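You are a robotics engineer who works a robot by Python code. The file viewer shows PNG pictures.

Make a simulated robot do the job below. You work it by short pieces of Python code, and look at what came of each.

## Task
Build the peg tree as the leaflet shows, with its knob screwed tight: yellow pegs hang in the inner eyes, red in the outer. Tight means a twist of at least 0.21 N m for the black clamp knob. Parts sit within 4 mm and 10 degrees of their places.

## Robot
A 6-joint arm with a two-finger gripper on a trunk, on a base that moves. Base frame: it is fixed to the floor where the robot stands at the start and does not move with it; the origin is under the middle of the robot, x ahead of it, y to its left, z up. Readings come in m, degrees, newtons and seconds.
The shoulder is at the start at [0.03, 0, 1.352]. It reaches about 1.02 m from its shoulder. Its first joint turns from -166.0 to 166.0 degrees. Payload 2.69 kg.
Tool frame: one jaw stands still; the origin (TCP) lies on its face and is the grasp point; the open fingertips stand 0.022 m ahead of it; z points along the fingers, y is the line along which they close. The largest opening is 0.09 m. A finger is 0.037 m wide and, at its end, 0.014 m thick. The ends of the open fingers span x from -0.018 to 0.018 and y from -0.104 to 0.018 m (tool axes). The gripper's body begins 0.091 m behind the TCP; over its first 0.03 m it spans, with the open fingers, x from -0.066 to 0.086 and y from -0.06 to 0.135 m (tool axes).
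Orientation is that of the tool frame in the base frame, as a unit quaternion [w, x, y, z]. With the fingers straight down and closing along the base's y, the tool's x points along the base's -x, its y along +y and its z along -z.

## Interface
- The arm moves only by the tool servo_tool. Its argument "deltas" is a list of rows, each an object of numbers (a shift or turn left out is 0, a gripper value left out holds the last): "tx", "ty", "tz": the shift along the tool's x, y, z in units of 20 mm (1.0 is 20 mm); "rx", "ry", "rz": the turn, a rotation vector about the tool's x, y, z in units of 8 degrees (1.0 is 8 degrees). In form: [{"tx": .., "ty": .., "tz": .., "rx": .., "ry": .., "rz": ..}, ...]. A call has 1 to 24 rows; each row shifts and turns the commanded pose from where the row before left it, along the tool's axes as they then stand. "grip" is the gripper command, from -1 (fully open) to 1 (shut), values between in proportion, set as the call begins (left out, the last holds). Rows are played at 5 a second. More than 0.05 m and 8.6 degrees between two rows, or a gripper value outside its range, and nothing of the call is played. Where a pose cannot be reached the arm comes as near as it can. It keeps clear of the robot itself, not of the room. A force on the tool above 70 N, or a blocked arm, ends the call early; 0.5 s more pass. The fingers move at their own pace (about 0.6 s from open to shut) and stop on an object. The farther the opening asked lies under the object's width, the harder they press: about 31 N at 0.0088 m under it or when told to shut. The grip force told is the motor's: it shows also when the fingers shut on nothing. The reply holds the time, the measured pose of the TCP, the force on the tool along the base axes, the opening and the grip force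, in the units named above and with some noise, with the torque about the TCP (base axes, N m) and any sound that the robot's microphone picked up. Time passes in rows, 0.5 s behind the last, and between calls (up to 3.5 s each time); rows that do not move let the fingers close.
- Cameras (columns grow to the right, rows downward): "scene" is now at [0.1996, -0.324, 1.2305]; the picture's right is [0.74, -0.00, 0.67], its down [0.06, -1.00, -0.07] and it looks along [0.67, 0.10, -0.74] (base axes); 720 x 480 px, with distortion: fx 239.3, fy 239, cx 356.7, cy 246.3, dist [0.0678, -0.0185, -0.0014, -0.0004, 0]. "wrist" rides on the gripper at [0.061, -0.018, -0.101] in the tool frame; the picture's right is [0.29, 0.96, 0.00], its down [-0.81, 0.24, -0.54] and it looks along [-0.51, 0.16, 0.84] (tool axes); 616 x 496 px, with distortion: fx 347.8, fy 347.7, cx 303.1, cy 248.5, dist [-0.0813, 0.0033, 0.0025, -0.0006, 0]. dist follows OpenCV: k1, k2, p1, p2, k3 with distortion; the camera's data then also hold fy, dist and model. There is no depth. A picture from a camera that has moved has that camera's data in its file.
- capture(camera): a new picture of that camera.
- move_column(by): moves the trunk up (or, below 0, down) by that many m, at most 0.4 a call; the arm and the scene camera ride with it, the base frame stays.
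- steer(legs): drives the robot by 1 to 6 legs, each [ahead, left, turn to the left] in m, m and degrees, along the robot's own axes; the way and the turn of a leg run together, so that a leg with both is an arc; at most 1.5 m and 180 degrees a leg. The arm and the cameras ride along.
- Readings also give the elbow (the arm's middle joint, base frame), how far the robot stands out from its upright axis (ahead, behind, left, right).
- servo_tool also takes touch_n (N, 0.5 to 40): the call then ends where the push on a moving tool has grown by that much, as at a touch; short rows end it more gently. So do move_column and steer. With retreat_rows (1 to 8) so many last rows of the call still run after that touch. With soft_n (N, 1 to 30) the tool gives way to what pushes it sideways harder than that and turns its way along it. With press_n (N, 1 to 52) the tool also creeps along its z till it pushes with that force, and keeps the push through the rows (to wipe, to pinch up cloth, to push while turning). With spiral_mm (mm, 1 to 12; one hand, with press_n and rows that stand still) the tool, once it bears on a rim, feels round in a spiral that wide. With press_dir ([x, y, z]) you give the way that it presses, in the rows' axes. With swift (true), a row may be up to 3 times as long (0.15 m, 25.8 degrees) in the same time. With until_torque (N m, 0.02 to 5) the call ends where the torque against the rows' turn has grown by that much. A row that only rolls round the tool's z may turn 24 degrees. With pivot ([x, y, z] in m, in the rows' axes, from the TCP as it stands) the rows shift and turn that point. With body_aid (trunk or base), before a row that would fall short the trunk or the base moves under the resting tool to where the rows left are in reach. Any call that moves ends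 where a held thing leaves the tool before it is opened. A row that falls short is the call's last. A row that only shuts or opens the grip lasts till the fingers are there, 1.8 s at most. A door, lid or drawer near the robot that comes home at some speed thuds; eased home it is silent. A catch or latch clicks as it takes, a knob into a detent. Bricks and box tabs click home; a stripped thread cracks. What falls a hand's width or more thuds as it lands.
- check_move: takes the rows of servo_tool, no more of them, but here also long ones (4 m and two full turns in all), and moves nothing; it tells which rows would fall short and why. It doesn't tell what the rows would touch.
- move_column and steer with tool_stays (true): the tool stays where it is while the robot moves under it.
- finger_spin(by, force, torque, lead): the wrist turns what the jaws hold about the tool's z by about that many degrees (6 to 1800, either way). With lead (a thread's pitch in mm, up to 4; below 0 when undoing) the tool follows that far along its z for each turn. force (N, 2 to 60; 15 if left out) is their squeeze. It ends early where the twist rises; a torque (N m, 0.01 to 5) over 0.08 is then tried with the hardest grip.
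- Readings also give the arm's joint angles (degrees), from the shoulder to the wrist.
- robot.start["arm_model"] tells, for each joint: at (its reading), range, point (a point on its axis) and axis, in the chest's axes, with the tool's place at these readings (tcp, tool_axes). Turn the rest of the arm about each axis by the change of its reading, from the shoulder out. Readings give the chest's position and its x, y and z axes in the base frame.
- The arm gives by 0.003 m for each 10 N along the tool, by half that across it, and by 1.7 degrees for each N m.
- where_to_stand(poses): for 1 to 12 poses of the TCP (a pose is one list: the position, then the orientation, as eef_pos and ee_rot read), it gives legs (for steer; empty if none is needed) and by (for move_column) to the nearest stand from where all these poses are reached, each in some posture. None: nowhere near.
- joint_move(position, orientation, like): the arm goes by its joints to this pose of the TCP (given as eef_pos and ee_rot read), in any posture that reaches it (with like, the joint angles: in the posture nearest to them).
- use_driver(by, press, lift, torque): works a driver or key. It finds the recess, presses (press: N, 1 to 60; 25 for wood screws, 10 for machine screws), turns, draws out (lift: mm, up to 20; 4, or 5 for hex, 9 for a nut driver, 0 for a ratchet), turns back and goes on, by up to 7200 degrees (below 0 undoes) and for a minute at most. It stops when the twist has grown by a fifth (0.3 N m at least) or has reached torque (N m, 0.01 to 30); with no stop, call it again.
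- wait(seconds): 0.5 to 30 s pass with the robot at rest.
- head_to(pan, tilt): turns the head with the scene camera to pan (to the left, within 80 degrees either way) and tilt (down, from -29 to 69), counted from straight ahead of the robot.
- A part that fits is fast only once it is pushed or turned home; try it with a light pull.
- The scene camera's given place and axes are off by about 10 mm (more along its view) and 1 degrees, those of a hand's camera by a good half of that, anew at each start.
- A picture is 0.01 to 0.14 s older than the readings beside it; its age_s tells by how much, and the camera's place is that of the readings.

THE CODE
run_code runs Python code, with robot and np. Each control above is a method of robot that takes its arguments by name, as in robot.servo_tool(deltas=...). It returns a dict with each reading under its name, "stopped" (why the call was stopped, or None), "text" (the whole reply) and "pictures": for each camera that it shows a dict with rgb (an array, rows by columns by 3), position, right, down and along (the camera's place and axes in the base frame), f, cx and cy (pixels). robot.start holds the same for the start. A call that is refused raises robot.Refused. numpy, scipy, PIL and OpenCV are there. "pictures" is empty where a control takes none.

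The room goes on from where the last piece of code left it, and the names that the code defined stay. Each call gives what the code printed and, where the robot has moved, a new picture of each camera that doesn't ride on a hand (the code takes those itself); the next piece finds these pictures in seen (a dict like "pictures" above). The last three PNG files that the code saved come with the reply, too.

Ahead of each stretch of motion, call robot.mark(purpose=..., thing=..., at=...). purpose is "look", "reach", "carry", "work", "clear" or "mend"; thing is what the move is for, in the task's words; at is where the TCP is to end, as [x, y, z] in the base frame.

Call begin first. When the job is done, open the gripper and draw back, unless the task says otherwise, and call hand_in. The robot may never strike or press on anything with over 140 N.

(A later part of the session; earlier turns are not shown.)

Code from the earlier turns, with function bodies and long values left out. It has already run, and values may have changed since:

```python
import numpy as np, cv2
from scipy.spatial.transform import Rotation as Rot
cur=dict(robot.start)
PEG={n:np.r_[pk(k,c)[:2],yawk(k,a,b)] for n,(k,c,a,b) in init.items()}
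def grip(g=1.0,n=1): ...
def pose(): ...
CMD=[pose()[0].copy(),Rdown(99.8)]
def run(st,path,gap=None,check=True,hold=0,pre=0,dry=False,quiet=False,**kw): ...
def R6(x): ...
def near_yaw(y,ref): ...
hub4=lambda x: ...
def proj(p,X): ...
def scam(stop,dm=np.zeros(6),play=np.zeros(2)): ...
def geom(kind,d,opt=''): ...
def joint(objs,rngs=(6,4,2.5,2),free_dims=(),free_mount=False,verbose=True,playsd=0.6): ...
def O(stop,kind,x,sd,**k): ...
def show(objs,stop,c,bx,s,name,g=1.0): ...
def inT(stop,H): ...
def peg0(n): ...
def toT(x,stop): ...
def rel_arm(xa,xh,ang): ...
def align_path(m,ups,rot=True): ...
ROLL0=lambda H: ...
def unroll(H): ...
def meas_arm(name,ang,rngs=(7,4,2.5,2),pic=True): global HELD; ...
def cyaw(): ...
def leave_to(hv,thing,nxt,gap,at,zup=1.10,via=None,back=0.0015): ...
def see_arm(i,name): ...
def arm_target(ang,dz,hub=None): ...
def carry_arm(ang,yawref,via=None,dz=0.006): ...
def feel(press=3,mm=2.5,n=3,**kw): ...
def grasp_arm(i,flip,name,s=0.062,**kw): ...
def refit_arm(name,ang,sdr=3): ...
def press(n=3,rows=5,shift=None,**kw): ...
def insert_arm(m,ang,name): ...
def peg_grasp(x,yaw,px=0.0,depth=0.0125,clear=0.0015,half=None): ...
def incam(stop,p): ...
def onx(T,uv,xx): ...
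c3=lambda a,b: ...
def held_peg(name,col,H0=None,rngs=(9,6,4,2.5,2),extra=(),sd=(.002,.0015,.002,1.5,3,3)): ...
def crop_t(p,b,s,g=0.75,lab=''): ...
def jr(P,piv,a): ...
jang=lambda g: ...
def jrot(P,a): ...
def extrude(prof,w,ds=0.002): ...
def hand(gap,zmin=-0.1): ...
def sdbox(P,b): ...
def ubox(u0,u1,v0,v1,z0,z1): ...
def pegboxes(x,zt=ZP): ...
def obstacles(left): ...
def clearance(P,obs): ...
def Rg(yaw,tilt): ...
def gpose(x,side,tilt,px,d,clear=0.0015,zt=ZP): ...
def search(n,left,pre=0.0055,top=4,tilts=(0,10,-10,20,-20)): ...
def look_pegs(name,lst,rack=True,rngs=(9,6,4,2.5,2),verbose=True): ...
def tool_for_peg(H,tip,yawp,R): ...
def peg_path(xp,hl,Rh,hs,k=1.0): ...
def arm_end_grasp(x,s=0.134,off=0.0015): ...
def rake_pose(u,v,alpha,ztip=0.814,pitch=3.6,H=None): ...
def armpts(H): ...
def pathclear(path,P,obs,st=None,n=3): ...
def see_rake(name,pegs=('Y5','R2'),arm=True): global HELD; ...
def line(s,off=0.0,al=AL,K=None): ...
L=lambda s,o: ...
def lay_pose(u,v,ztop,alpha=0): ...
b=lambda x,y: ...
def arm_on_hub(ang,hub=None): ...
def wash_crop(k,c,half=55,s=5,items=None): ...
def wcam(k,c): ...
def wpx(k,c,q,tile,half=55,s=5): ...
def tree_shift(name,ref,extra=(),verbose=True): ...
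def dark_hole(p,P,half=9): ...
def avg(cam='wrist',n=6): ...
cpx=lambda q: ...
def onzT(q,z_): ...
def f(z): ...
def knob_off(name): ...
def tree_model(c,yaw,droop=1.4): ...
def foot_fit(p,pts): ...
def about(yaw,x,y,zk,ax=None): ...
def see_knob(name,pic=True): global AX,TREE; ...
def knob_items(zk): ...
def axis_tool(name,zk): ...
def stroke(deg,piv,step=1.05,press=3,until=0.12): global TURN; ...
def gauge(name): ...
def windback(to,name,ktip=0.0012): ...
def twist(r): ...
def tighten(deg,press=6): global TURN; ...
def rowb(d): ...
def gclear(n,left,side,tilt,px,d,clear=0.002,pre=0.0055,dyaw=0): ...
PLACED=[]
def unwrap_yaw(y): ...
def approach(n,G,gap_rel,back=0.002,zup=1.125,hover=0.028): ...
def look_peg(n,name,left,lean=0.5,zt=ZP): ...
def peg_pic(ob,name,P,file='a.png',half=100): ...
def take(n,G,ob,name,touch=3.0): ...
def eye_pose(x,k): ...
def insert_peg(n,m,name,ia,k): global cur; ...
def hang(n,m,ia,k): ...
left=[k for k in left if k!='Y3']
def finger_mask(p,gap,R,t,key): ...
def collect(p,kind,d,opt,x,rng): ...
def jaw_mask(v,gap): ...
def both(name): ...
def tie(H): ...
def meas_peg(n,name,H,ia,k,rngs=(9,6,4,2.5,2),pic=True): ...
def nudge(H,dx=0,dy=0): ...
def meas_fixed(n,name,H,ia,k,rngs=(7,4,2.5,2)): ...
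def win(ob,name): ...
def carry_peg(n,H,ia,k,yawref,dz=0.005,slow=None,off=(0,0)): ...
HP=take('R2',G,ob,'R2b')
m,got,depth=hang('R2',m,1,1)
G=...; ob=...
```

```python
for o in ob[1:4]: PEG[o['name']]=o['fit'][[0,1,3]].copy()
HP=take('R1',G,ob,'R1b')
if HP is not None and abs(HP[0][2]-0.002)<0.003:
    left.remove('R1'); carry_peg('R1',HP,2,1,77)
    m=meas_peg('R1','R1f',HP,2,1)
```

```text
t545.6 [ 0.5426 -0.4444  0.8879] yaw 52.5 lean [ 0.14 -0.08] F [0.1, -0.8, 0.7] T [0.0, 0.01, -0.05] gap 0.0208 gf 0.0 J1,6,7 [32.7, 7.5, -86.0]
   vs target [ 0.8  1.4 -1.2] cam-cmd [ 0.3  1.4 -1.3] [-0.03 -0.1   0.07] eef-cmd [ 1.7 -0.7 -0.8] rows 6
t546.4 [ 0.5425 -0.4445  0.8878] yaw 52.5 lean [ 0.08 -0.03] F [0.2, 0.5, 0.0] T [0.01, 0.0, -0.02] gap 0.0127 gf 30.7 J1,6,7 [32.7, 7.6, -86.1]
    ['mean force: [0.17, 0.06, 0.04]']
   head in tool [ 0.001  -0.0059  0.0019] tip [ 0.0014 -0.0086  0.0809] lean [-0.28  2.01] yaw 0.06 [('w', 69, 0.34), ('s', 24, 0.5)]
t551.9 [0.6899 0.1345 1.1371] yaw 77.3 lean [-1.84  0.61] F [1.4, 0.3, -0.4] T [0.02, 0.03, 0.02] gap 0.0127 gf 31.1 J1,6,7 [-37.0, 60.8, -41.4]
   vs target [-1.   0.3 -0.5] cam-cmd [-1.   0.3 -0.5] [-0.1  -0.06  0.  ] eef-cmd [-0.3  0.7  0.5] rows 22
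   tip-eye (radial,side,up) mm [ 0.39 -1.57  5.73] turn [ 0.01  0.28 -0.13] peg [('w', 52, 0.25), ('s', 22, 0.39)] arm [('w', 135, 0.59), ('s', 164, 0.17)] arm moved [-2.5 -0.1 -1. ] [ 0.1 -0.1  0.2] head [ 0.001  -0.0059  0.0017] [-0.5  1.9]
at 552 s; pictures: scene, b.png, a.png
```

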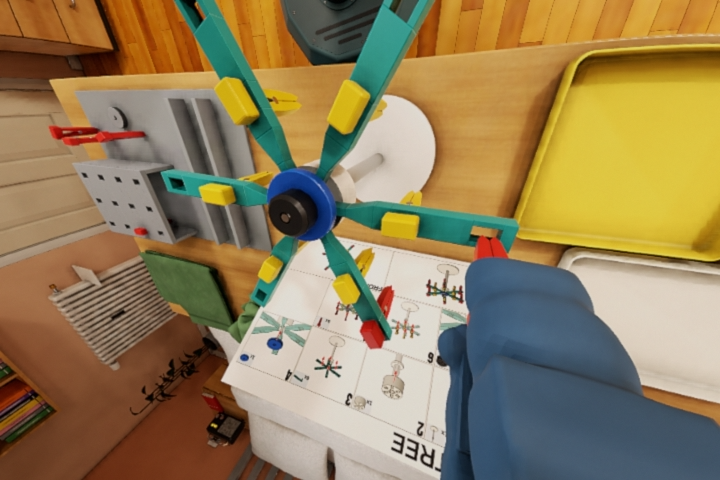

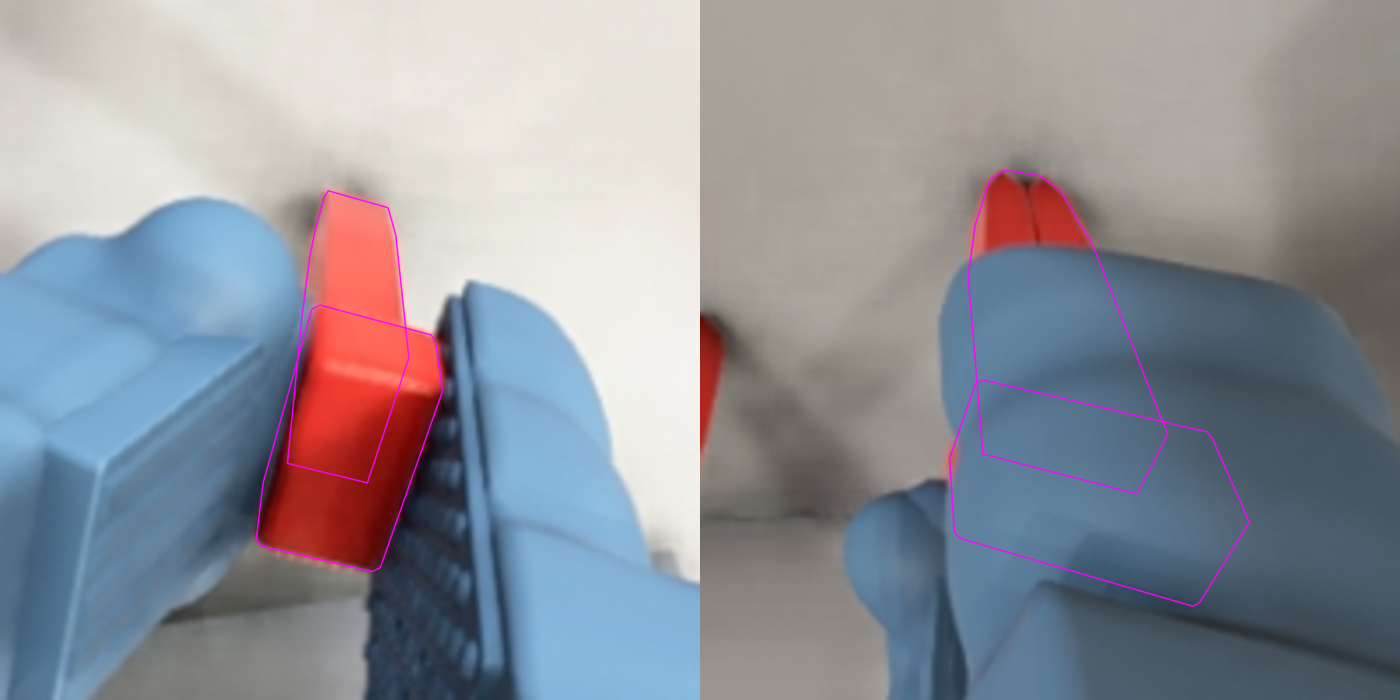

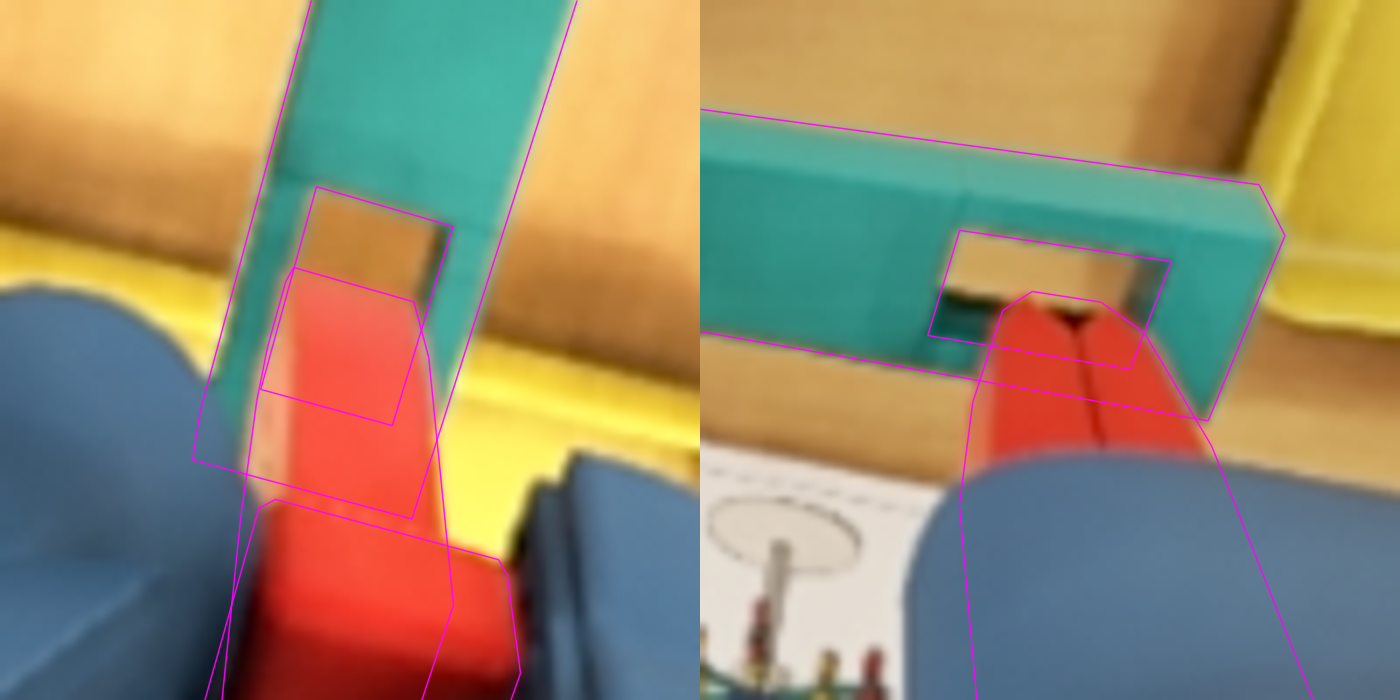

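```python
m,got,depth=hang('R1',m,2,1)
if got>depth-0.002:
    PLACED.append(('R1',2,1))
    for px in (0,0.002,0.004,0.006): print(px,gclear('R4',left,0,0,px,0.0045,0.0025,0.007))
    G=dict(side=0,px=0.004,d=0.0045,clear=0.0025,pre=0.007,last='red peg')
    approach('R4',G,gap_rel=0.0206,hover=0.028)
    ob=look_peg('R4','R4a',left); peg_pic(ob,'R4a',ob[0]['fit'][:3],'a.png',120)
```

```text
t552.6 [0.6888 0.1352 1.1349] yaw 77.3 lean [-1.84  0.49] F [0.0, -0.5, 0.0] T [0.02, 0.0, -0.03] gap 0.0127 gf 30.9 J1,6,7 [-37.0, 60.3, -41.4]
   vs target [0.1 1.  0.6] cam-cmd [-0.6  1.2  0.2] [-0.39 -0.   -0.11] eef-cmd [ 1.3  0.2 -0.2] rows 2
   tip-eye (radial,side,up) mm [-0.75 -0.23  2.88] turn [ 0.15  0.3  -0.15] peg [('w', 52, 0.31), ('s', 21, 0.45)] arm [('w', 125, 0.51), ('s', 160, 0.19)] arm moved [-2.2  1.4 -0.3] [ 0.1 -0.1  0.2] head [ 0.0011 -0.0059  0.0016] [-0.4  1.8]
t556.0 [0.6882 0.1342 1.0739] yaw 77.5 lean [-1.89  1.04] F [0.1, 2.8, 0.9] T [0.04, -0.04, 0.03] gap 0.0127 gf 30.7 J1,6,7 [-36.8, 52.7, -42.2]
   vs target [-0.3 -1.6 -1.6] cam-cmd [-0.8 -0.6 -1.5] [ 0.04  0.19 -0.05] eef-cmd [ 0.7 -1.6 -1.4] rows 15
   in by mm 58.2 of 56.5
0 {'R5': 4.3}
0.002 {'R5': 6.3}
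0.004 {'R5': 8.3}
0.006 {}
t563.6 [ 0.5418 -0.6332  0.9144] yaw 77.4 lean [0.12 0.03] F [-0.3, -0.6, -0.4] T [0.02, -0.02, -0.01] gap 0.0207 gf 0.0 J1,6,7 [50.4, 25.7, -128.2]
   vs target [ 1.8 -0.2 -2.5] cam-cmd [ 1.8 -0.2 -2.5] [ 0.03 -0.12 -0.24] eef-cmd [ 2.9  0.2 -1.7] rows 26
   R4 [-0.0588 -0.1325  0.8869] [76.8 -0.1  0. ] tool [ 0.0041 -0.0067  0.0275] [('w', 77, 0.38), ('s', 52, 0.32)]
   R5 [-0.0905 -0.1483  0.8871] [-27.3  -0.1   0.1] tool [0.0364 0.0076 0.0273] [('w', 71, 0.35), ('s', 81, 0.2)]
   R3 [ 0.0555 -0.1451  0.8868] [97.9  0.2 -0. ] tool [-0.1096  0.0108  0.0277] [('w', 85, 0.24)]
   rack [-0.001  -0.0004  0.8769] [79.7  0.1  0.1] tool [-0.0594 -0.1362  0.0378] [('w', 100, 0.32), ('s', 153, 0.21)]
at 564 s; pictures: scene, a.png
```

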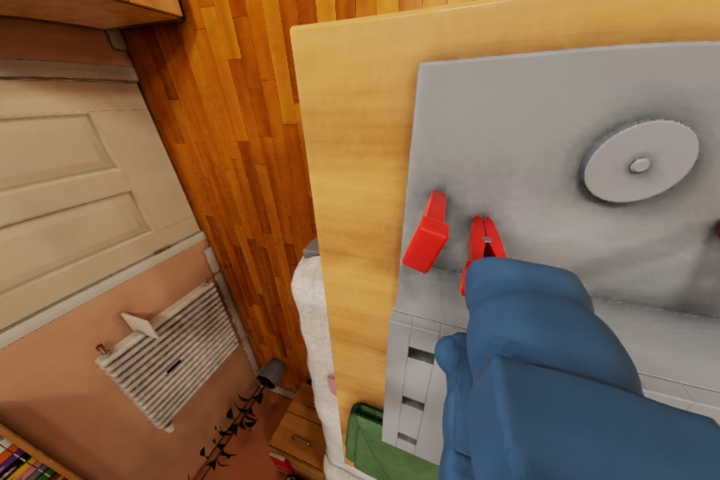

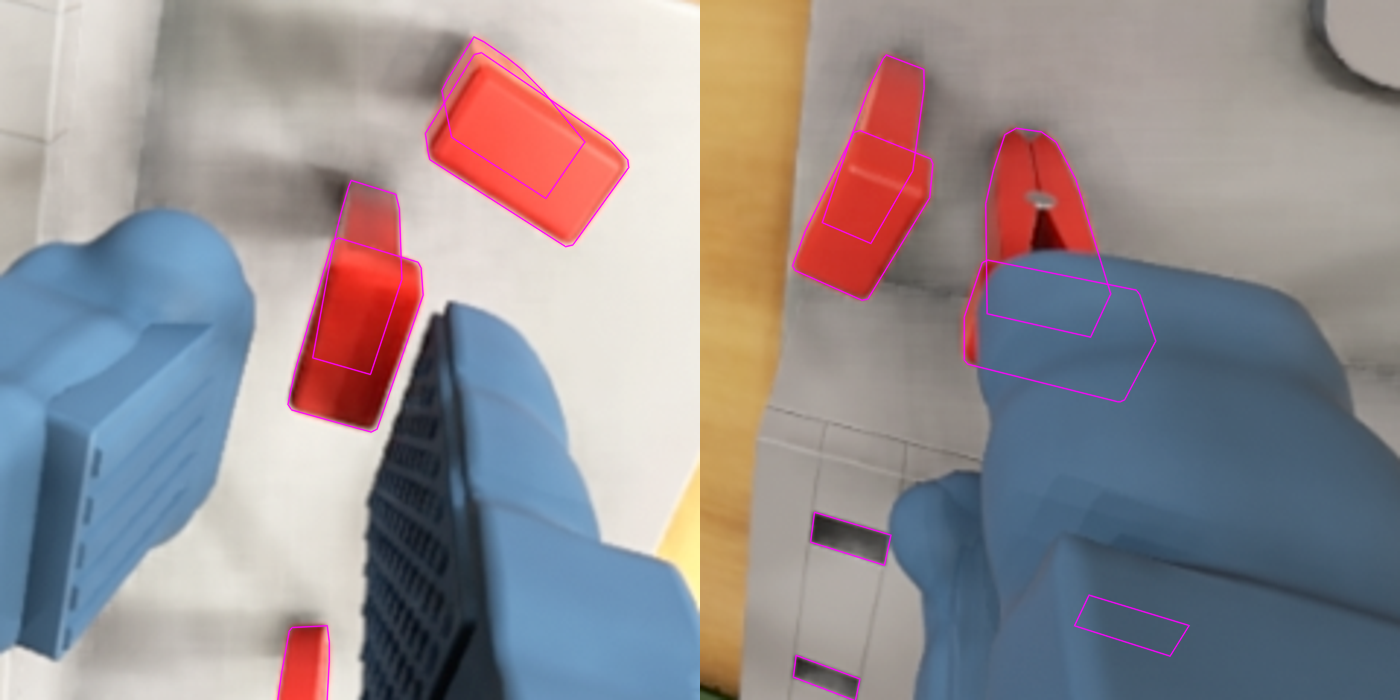

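```python
def take(n,G,ob,name,touch=3.0):
    xp=ob[0]['fit']; PEG[n]=xp[[0,1,3]].copy()
    t,R,wd=gpose(PEG[n]+[0,0,G.get('dyaw',0)],G['side'],0,G['px'],G['d'],G['clear'],zt=xp[2])
    t1,R1=pose(); Rn=Rot.from_rotvec(Rot.from_matrix(R@R1.T).as_rotvec()*[0.6,0.6,1]).as_matrix()@CMD[1]
    h=t1[2]-t[2]; hs=([h-0.002,h-0.005] if np.linalg.norm((t-t1)[:2])>0.0015 else [h-0.004])+list(np.linspace(h-0.009,0,int(np.ceil((h-0.009)/0.005))+1))
    r=run((t1,CMD[1].copy()),[(t+[0,0,q],Rn) for q in hs],touch_n=touch)
    if r['stopped']: return None
    grip(1.0); assert abs(cur['finger_gap']-wd)<0.0025, 'grip?'
    H0=(np.array([G['px'],0.0005-wd/2,(R.T@(xp[:3]-t))[2]]),R.T@R6(xp))
    H,o=held_peg(name,n[0].lower(),H0,sd=(.002,.0007,.0015,1.5,2.5,2.5)); peg_pic(o,name,o[0]['fit'][:3]-[0,0,0.03],'b.png')
    return H
for o in ob[1:3]: PEG[o['name']]=o['fit'][[0,1,3]].copy()
HP=take('R4',G,ob,'R4b')
if HP is not None and abs(HP[0][2]-0.002)<0.003:
    left.remove('R4'); carry_peg('R4',HP,4,1,17)
    m=meas_peg('R4','R4f',HP,4,1)
```

```text
t565.6 [ 0.5395 -0.6332  0.8906] yaw 77.4 lean [0.1  0.03] F [0.5, -0.1, -0.2] T [0.01, 0.0, 0.01] gap 0.0207 gf 0.1 J1,6,7 [50.6, 23.3, -128.4]
   vs target [-0.4 -0.5  1.7] cam-cmd [ 0.9 -0.6 -0.1] [ 0.04 -0.15  0.41] eef-cmd [ 1.2 -1.9 -0.6] rows 7
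t566.1 [ 0.5386 -0.6333  0.8913] yaw 77.4 lean [-0.01  0.07] F [-0.6, -0.4, 0.4] T [0.03, -0.01, -0.02] gap 0.0128 gf 31.3 J1,6,7 [50.5, 23.5, -128.3]
    ['mean force: [-0.22, 0.21, -0.26]']
   head in tool [ 0.0039 -0.0059  0.0031] tip [ 0.0039 -0.0105  0.0819] lean [0.05 3.29] yaw 0.07 [('w', 39, 0.19), ('s', 35, 0.38)]
t571.6 [ 0.5419 -0.0315  1.139 ] yaw 17.3 lean [-0.95  3.06] F [-0.1, -0.5, 0.5] T [0.0, 0.0, 0.03] gap 0.0128 gf 31.2 J1,6,7 [-29.3, 44.0, 8.7]
   vs target [0.5 0.6 0.2] cam-cmd [0.5 0.6 0.2] [-0.06 -0.07 -0.08] eef-cmd [ 1.5 -2.  -0.8] rows 21
   tip-eye (radial,side,up) mm [-1.06  2.26  4.83] turn [-0.67  0.06  0.69] peg [('w', 65, 0.32), ('s', 34, 0.71)] arm [('w', 104, 0.42), ('s', 200, 0.2)] arm moved [-0.5  1.4  0.5] [-0.9  0.1 -0.1] head [ 0.0038 -0.0063  0.0032] [0.1 2.5]
at 572 s; pictures: scene, b.png, a.png
```

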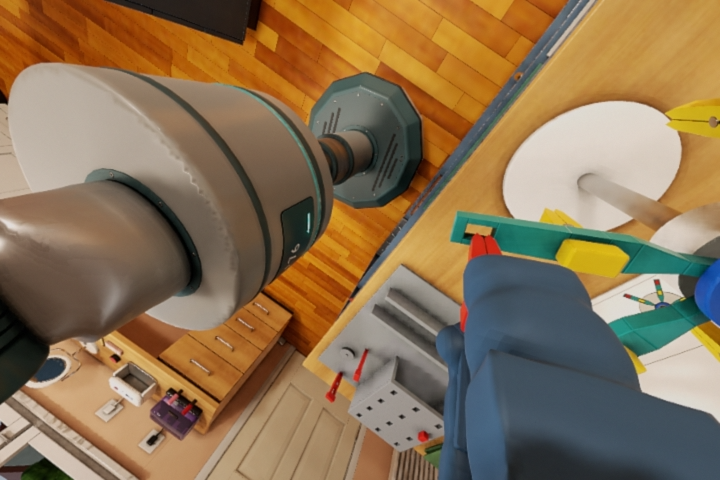

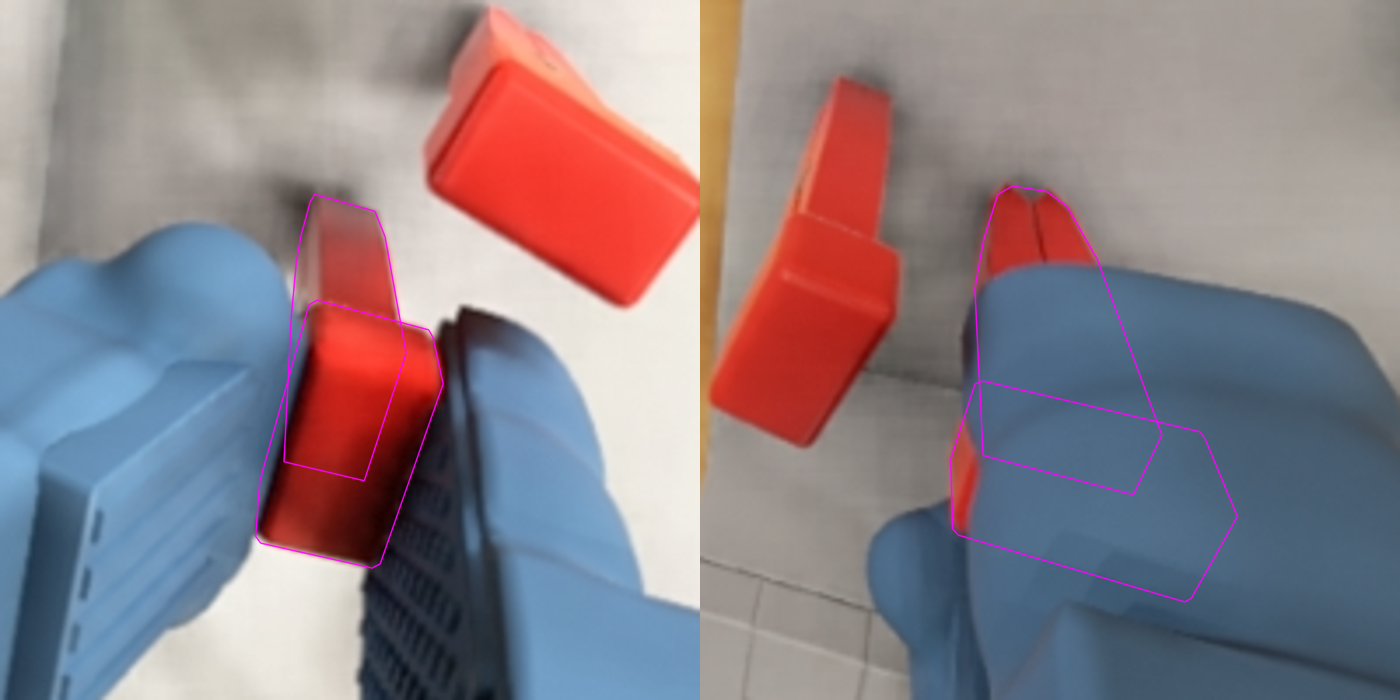

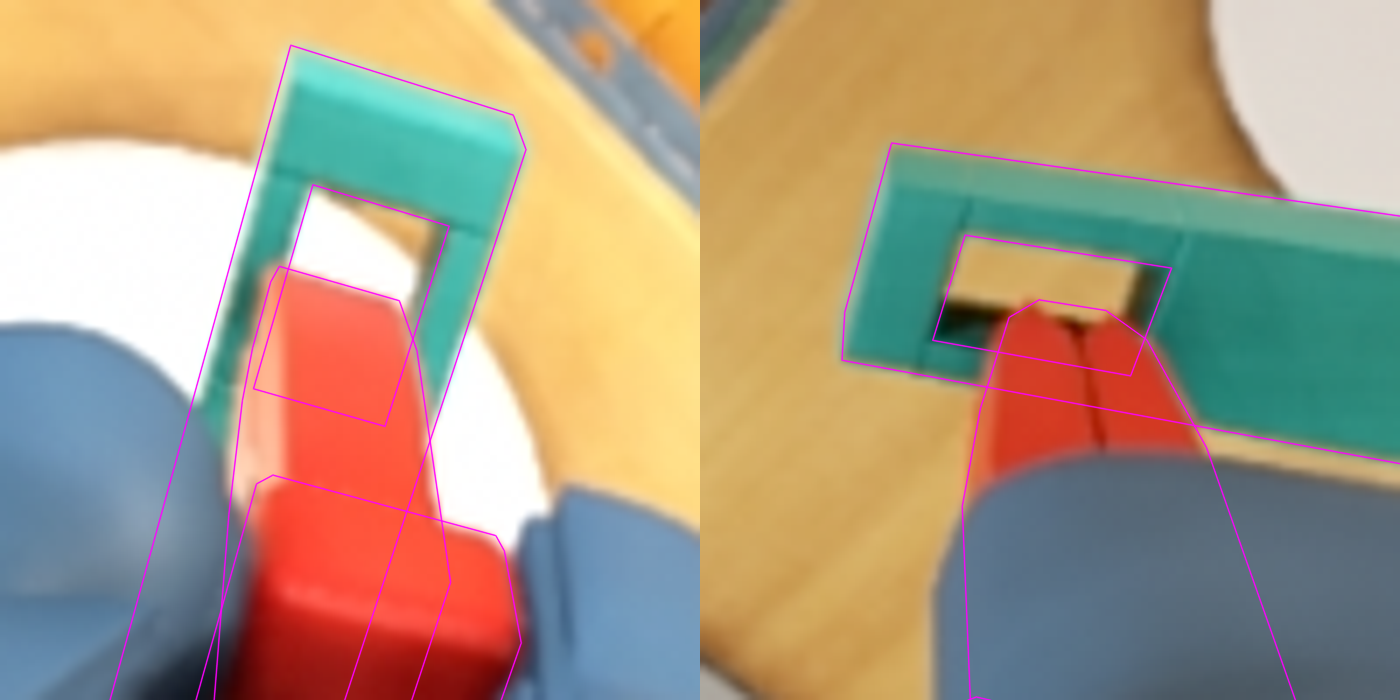

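```python
m,got,depth=hang('R4',m,4,1)
if got>depth-0.002:
    PLACED.append(('R4',4,1))
    print(gclear('R5',left,0,0,0,0.0045,0.0025,0.007))
    G=dict(side=0,px=0.0,d=0.0045,clear=0.0025,pre=0.007,last='red peg')
    approach('R5',G,gap_rel=0.0206,hover=0.028)
    ob=look_peg('R5','R5a',left); peg_pic(ob,'R5a',ob[0]['fit'][:3],'b.png',120)
```

```text
t572.3 [ 0.5409 -0.0298  1.1371] yaw 16.7 lean [-0.86  2.36] F [0.1, 0.7, 0.2] T [0.01, -0.03, -0.01] gap 0.0128 gf 30.9 J1,6,7 [-30.0, 43.9, 10.5]
   vs target [ 0.3 -0.2  0. ] cam-cmd [0.7 0.3 0.2] [-0.31 -0.03 -0.11] eef-cmd [ 0.5 -1.3 -0.3] rows 2
   tip-eye (radial,side,up) mm [-0.47  0.78  3.63] turn [ 0.01 -0.09  0.12] peg [('w', 66, 0.36), ('s', 34, 0.56)] arm [('w', 105, 0.36), ('s', 196, 0.31)] arm moved [-0.4  1.  -0.1] [-0.8  0.1 -0.1] head [ 0.0037 -0.0063  0.0033] [0.1 2.5]
t575.9 [ 0.5398 -0.0305  1.0751] yaw 16.8 lean [-0.93  2.46] F [0.5, -0.7, 0.1] T [0.03, -0.02, -0.03] gap 0.0128 gf 30.9 J1,6,7 [-30.0, 33.6, 9.2]
   vs target [-0.4 -1.3 -0.1] cam-cmd [ 0.1 -1.  -0. ] [-0.19  0.1   0.03] eef-cmd [ 0.1 -2.1 -0.8] rows 16
   in by mm 58.4 of 58.2
{}
t581.9 [ 0.5302 -0.6595  0.9148] yaw -27.1 lean [0.02 0.18] F [0.5, 0.1, 0.0] T [-0.04, 0.0, 0.0] gap 0.0207 gf 0.2 J1,6,7 [53.1, 27.6, -26.6]
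   vs target [-0.2 -0.3 -2.2] cam-cmd [-0.2 -0.3 -2.2] [ 0.18 -0.02  0.23] eef-cmd [-0.5 -0.2 -1.8] rows 23
   R5 [-0.0902 -0.148   0.8868] [-26.9   0.1   0.3] tool [-0.0003 -0.0082  0.028 ] [('w', 78, 0.23), ('s', 35, 0.29)]
   R3 [ 0.0563 -0.1448  0.8867] [97.5  0.1  0. ] tool [0.0394 0.1329 0.0285] [('w', 96, 0.22)]
   rack [-0.0008  0.0001  0.8771] [79.7 -0.   0.1] tool [-0.1158  0.1205  0.038 ] [('w', 286, 0.19)]
at 582 s; pictures: scene, a.png, b.png
```

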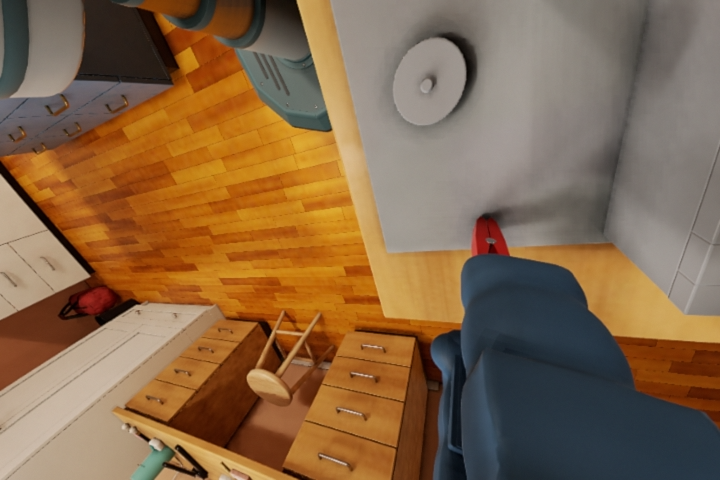

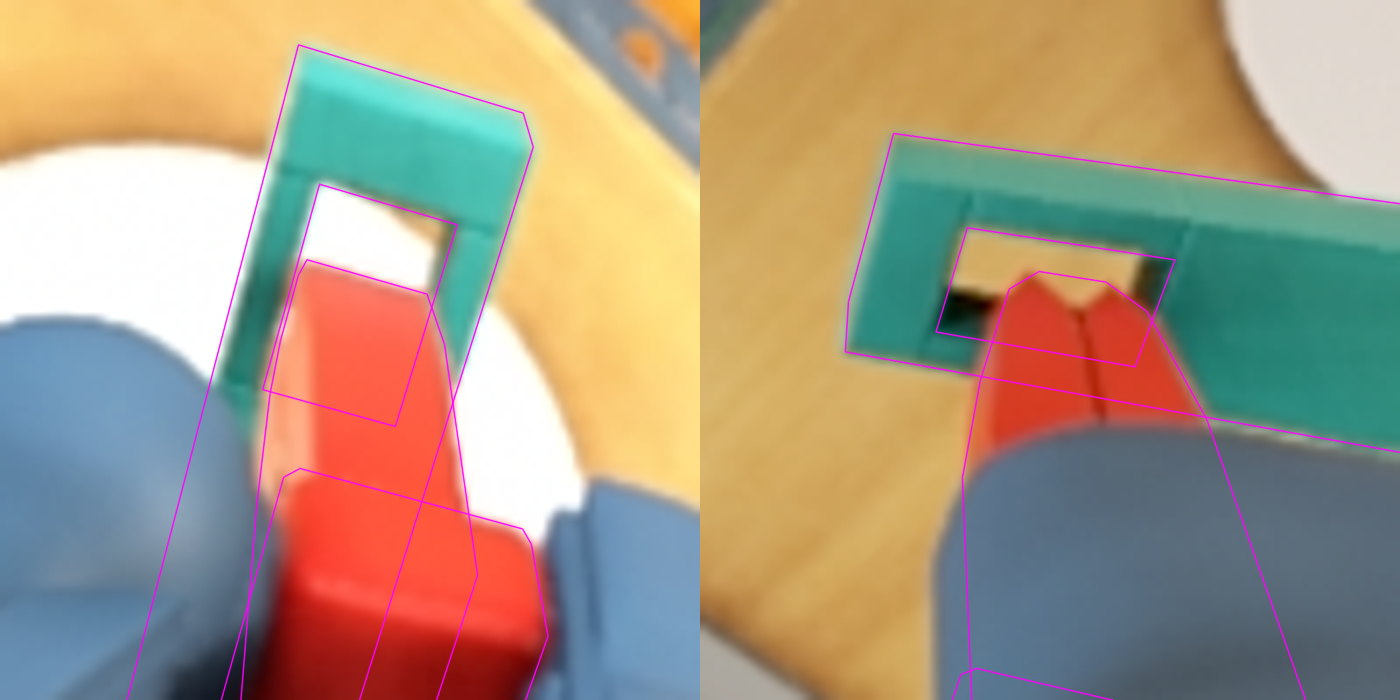

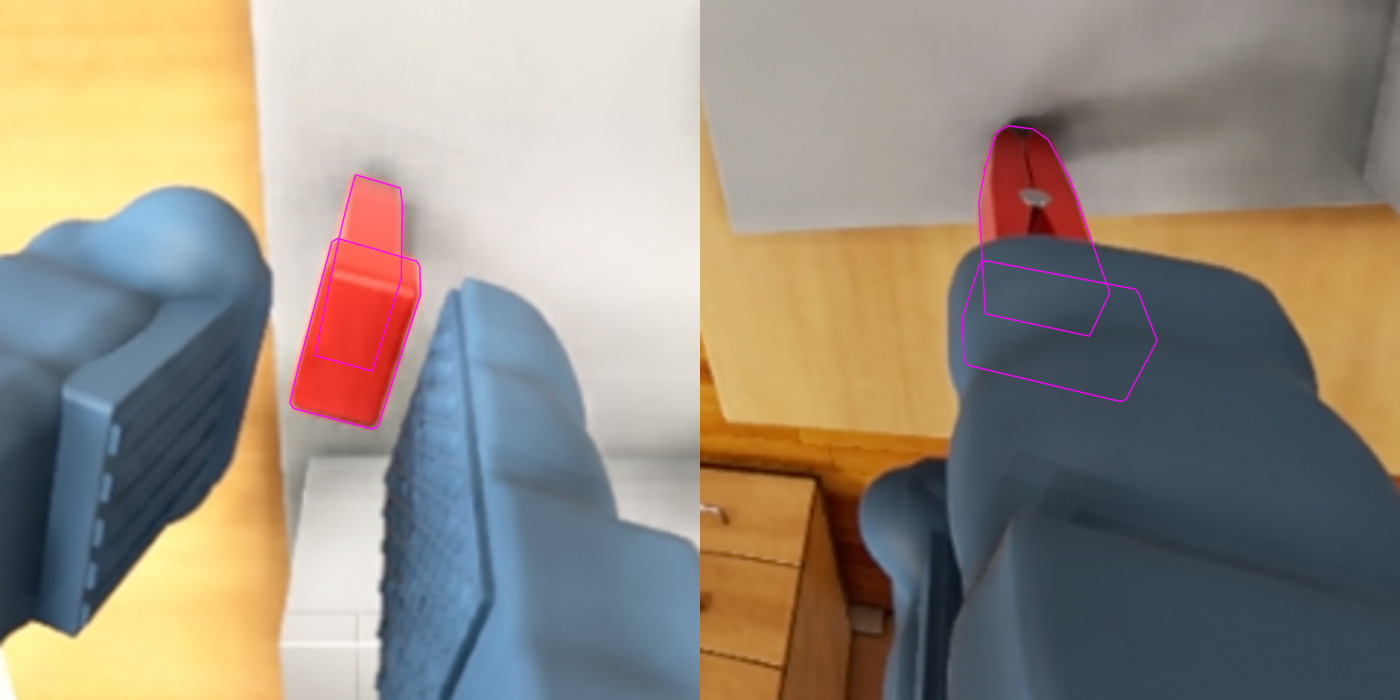

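```python
HP=take('R5',G,ob,'R5b')
if HP is not None and abs(HP[0][2]-0.002)<0.003:
    left.remove('R5'); carry_peg('R5',HP,3,1,-42)
    m=meas_peg('R5','R5f',HP,3,1)
```

```text
t583.6 [ 0.5326 -0.6579  0.8887] yaw -27.1 lean [0.06 0.28] F [0.2, 0.1, -0.1] T [-0.02, 0.0, -0.03] gap 0.0207 gf 0.1 J1,6,7 [53.0, 25.3, -26.6]
   vs target [ 1.9  1.1 -0. ] cam-cmd [ 1.7  0.8 -1.6] [ 0.36 -0.07  0.03] eef-cmd [ 1.7 -0.7 -1. ] rows 6
t584.1 [ 0.5314 -0.6588  0.8885] yaw -26.9 lean [-0.04  0.28] F [0.2, 0.2, 0.9] T [0.02, -0.01, -0.01] gap 0.0129 gf 31.6 J1,6,7 [53.1, 25.4, -26.6]
    ['mean force: [0.19, 0.45, 0.02]']
   head in tool [ 0.0001 -0.0061  0.0018] tip [ 0.0001 -0.0089  0.0808] lean [-0.02  2.04] yaw 0.38 [('w', 66, 0.17), ('s', 20, 0.39)]
t591.2 [0.5734 0.0952 1.1381] yaw -43.1 lean [1.4  1.41] F [-0.3, 0.1, -0.6] T [0.01, 0.02, 0.03] gap 0.0129 gf 31.3 J1,6,7 [-42.2, 47.3, 85.0]
   vs target [ 0.7 -1.1  0.7] cam-cmd [ 0.7 -1.1  0.7] [-0.07  0.01 -0.1 ] eef-cmd [ 1.3 -1.4  0.8] rows 25
   tip-eye (radial,side,up) mm [-1.87  0.97  4.78] turn [-0.75  0.14  0.27] peg [('w', 68, 0.4), ('s', 23, 0.87)] arm [('w', 111, 0.41), ('s', 194, 0.26)] arm moved [-0.3  0.2  1.1] [-0.8  0.2 -0.1] head [ 0.     -0.0063  0.002 ] [0.1 1.2]
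at 591 s; pictures: scene, b.png, a.png
```

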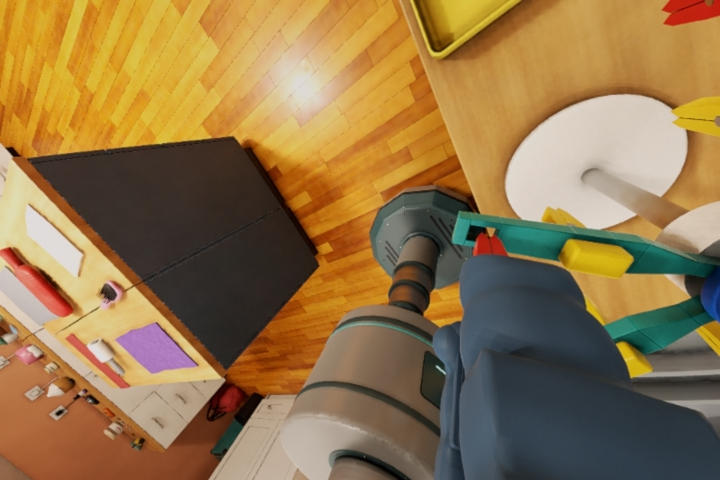

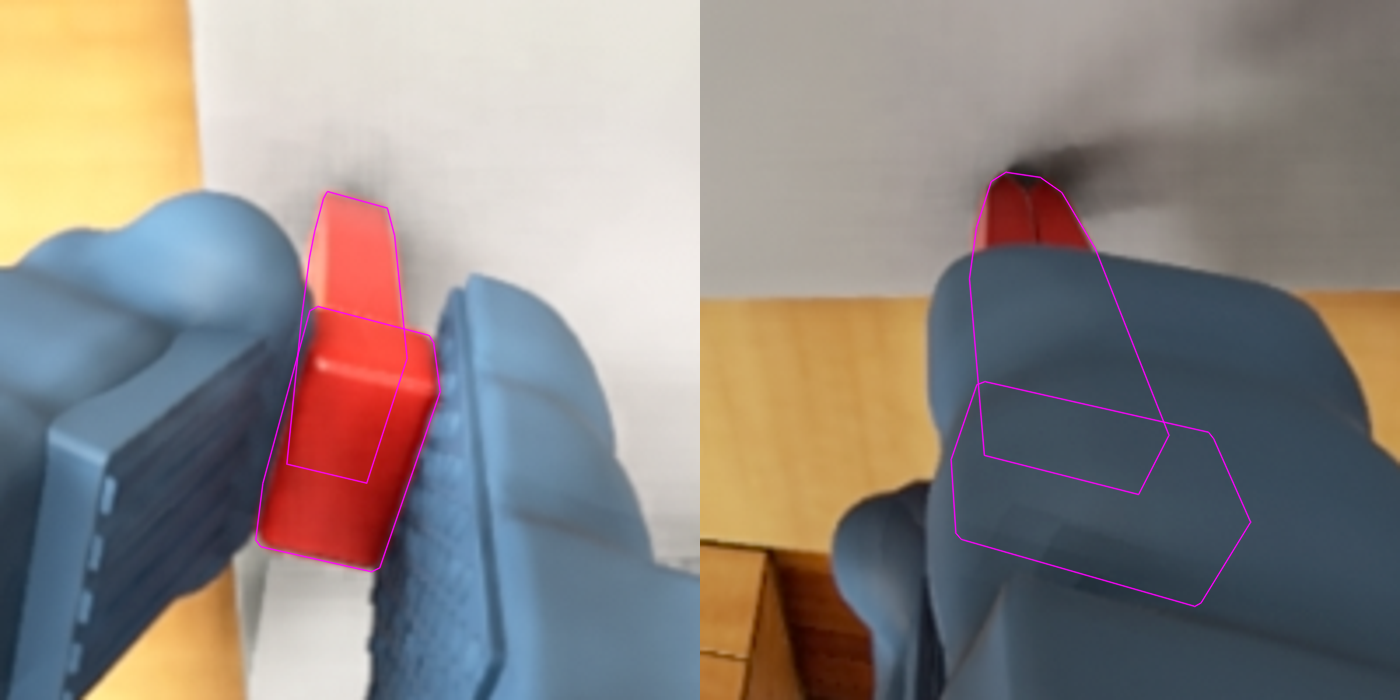

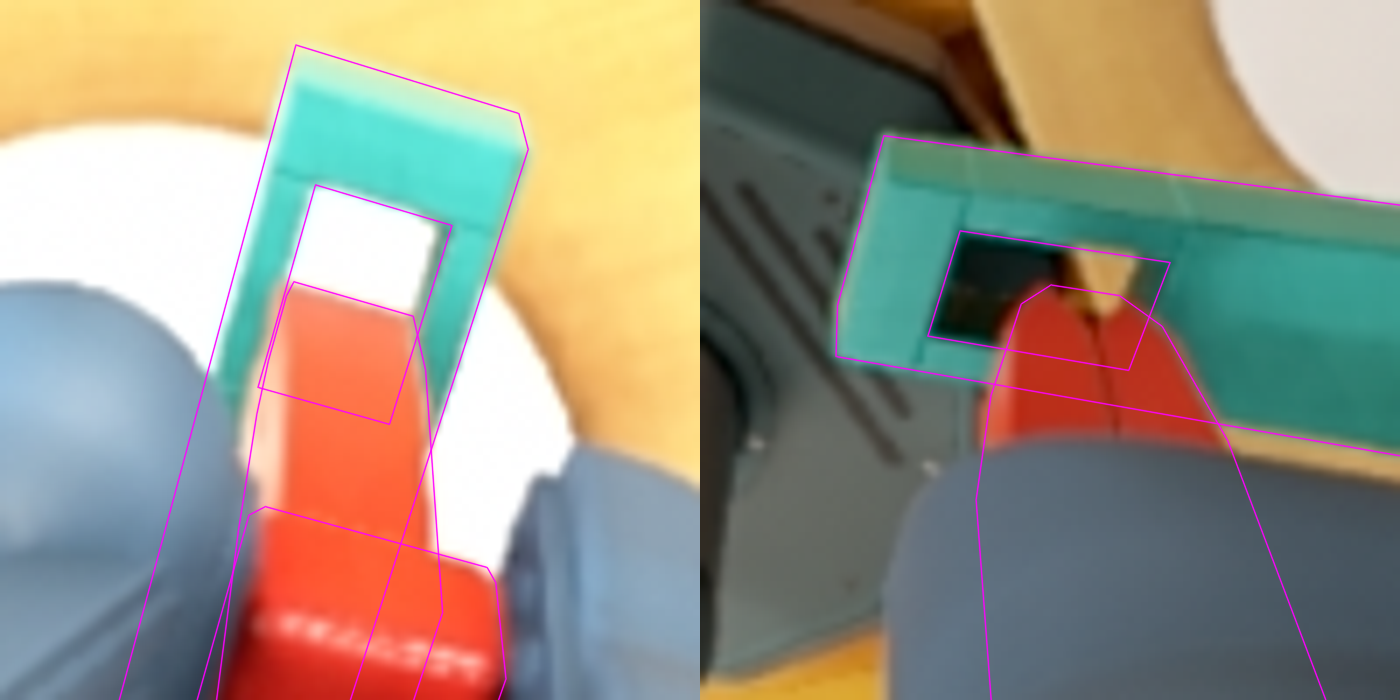

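```python
m,got,depth=hang('R5',m,3,1)
if got>depth-0.002:
    PLACED.append(('R5',3,1))
    print(gclear('R3',left,180,0,0,0.0045,0.0025,0.007))
    G=dict(side=180,px=0.0,d=0.0045,clear=0.0025,pre=0.007,last='red peg')
    approach('R3',G,gap_rel=0.0206,hover=0.028)
    ob=look_peg('R3','R3a',left); peg_pic(ob,'R3a',ob[0]['fit'][:3],'b.png',120)
```

```text
t594.7 [0.5727 0.0983 1.0741] yaw -43.0 lean [0.86 0.93] F [-0.3, -1.0, 0.5] T [-0.01, 0.0, 0.01] gap 0.0129 gf 30.6 J1,6,7 [-42.4, 39.6, 85.3]
   vs target [-0.6  0.7 -2.3] cam-cmd [-0.1 -0.1 -1.7] [-0.23  0.12  0.14] eef-cmd [ 1.5  0.5 -1. ] rows 16
   in by mm 59.2 of 56.9
{}
t601.1 [ 0.5622 -0.5219  0.918 ] yaw -82.2 lean [-0.16  0.35] F [-0.1, -0.2, 1.2] T [0.01, -0.02, 0.02] gap 0.021 gf 0.1 J1,6,7 [39.4, 19.1, 42.2]
   vs target [-1.7  0.8  1. ] cam-cmd [-1.7  0.8  1. ] [ 0.35  0.16 -0.12] eef-cmd [ 0.4 -0.6  0.9] rows 23
   R3 [ 0.0565 -0.146   0.8873] [99.3  0.1 -0.2] tool [-0.     -0.0077  0.0307] [('w', 75, 0.17), ('s', 37, 0.45)]
   rack [-0.0005 -0.0015  0.8776] [79.7 -0.2  0. ] tool [-0.0988  0.1122  0.0395] [('w', 286, 0.2), ('s', 52, 0.79)]
at 601 s; pictures: scene, b.png
```

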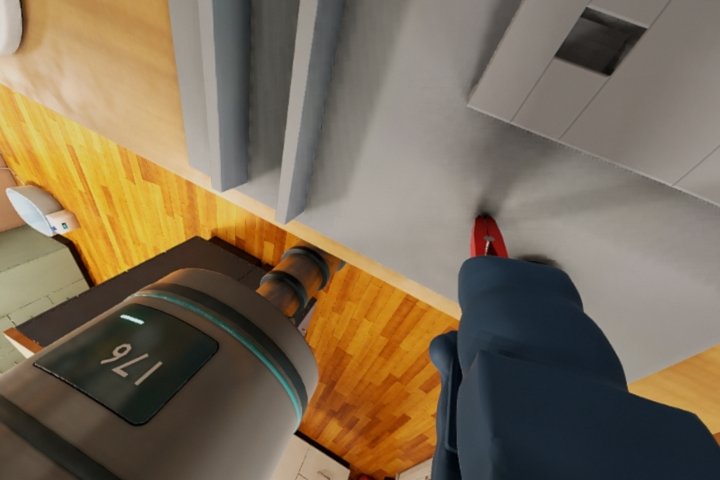

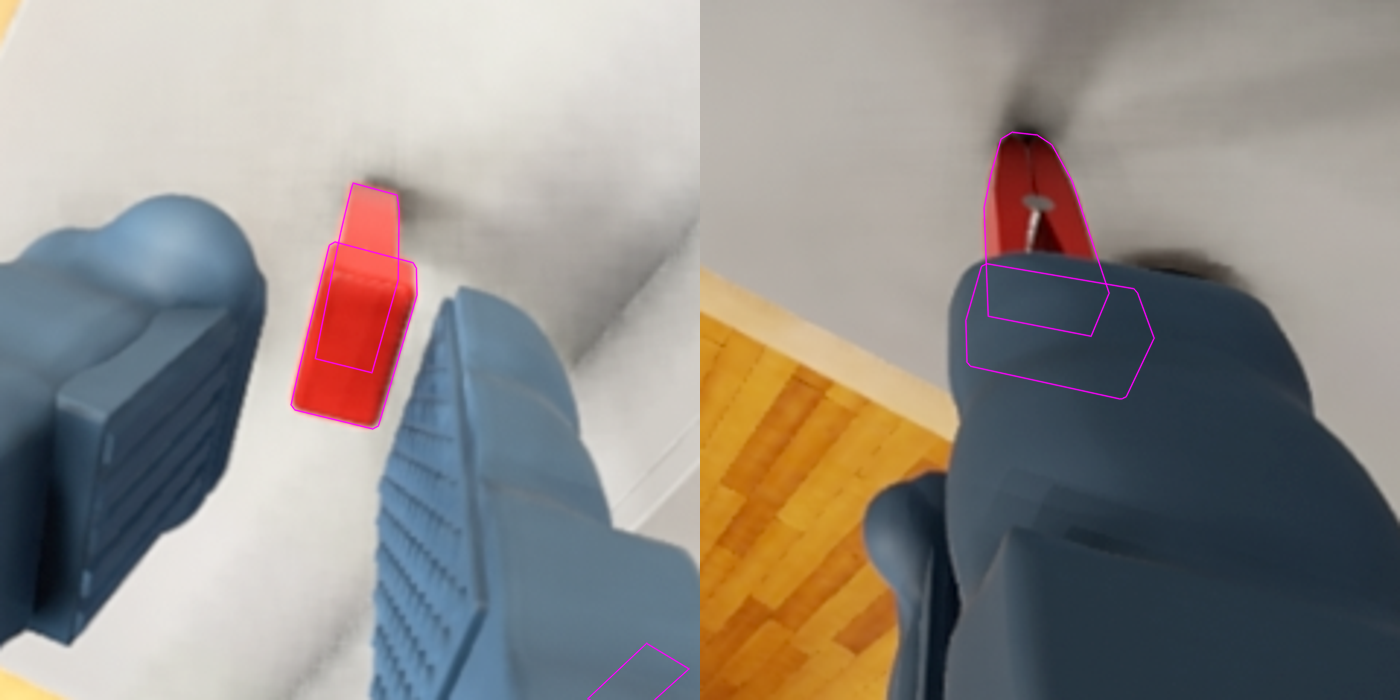

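```python
HP=take('R3',G,ob,'R3b')
if HP is not None and abs(HP[0][2]-0.002)<0.003:
    left.remove('R3'); carry_peg('R3',HP,0,1,-42)
    m=meas_peg('R3','R3f',HP,0,1)
```

```text
t602.7 [ 0.5642 -0.5223  0.8876] yaw -80.7 lean [-0.16 -0.1 ] F [-0.2, 0.6, -0.2] T [0.0, -0.02, -0.03] gap 0.021 gf 0.2 J1,6,7 [39.2, 15.5, 42.0]
   vs target [ 0.9 -0.9 -1.6] cam-cmd [-0.3 -0.3 -0.8] [ 0.05  0.24 -0.09] eef-cmd [-0.9 -1.3 -0.5] rows 6
t603.4 [ 0.5633 -0.522   0.8879] yaw -80.6 lean [0.3  0.09] F [-0.1, 0.7, 0.1] T [0.01, 0.03, 0.03] gap 0.0128 gf 30.9 J1,6,7 [39.4, 15.2, 40.4]
    ['mean force: [0.14, 0.09, 0.16]']
   head in tool [-0.     -0.0063  0.0013] tip [ 0.     -0.0092  0.0803] lean [-0.03  2.13] yaw 0.65 [('w', 67, 0.21), ('s', 18, 0.35)]
t608.3 [ 0.7692 -0.0849  1.1358] yaw -42.2 lean [1.43 1.56] F [0.0, 0.2, 0.4] T [-0.01, -0.02, -0.01] gap 0.0128 gf 30.7 J1,6,7 [-14.3, 54.0, 55.6]
   vs target [-0.7 -0.  -1.2] cam-cmd [-0.7 -0.  -1.2] [ 0.    0.01 -0.22] eef-cmd [-0.6 -1.3 -2. ] rows 18
   tip-eye (radial,side,up) mm [ 0.89 -1.04  4.51] turn [ 1.03 -0.02  0.22] peg [('w', 65, 0.34), ('s', 21, 1.18)] arm [('w', 143, 0.75), ('s', 169, 0.25)] arm moved [-0.1  1.8 -1. ] [ 0.1 -0.   0.2] head [-0.0001 -0.0067  0.0016] [0.  1.1]
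at 608 s; pictures: scene, b.png, a.png
```

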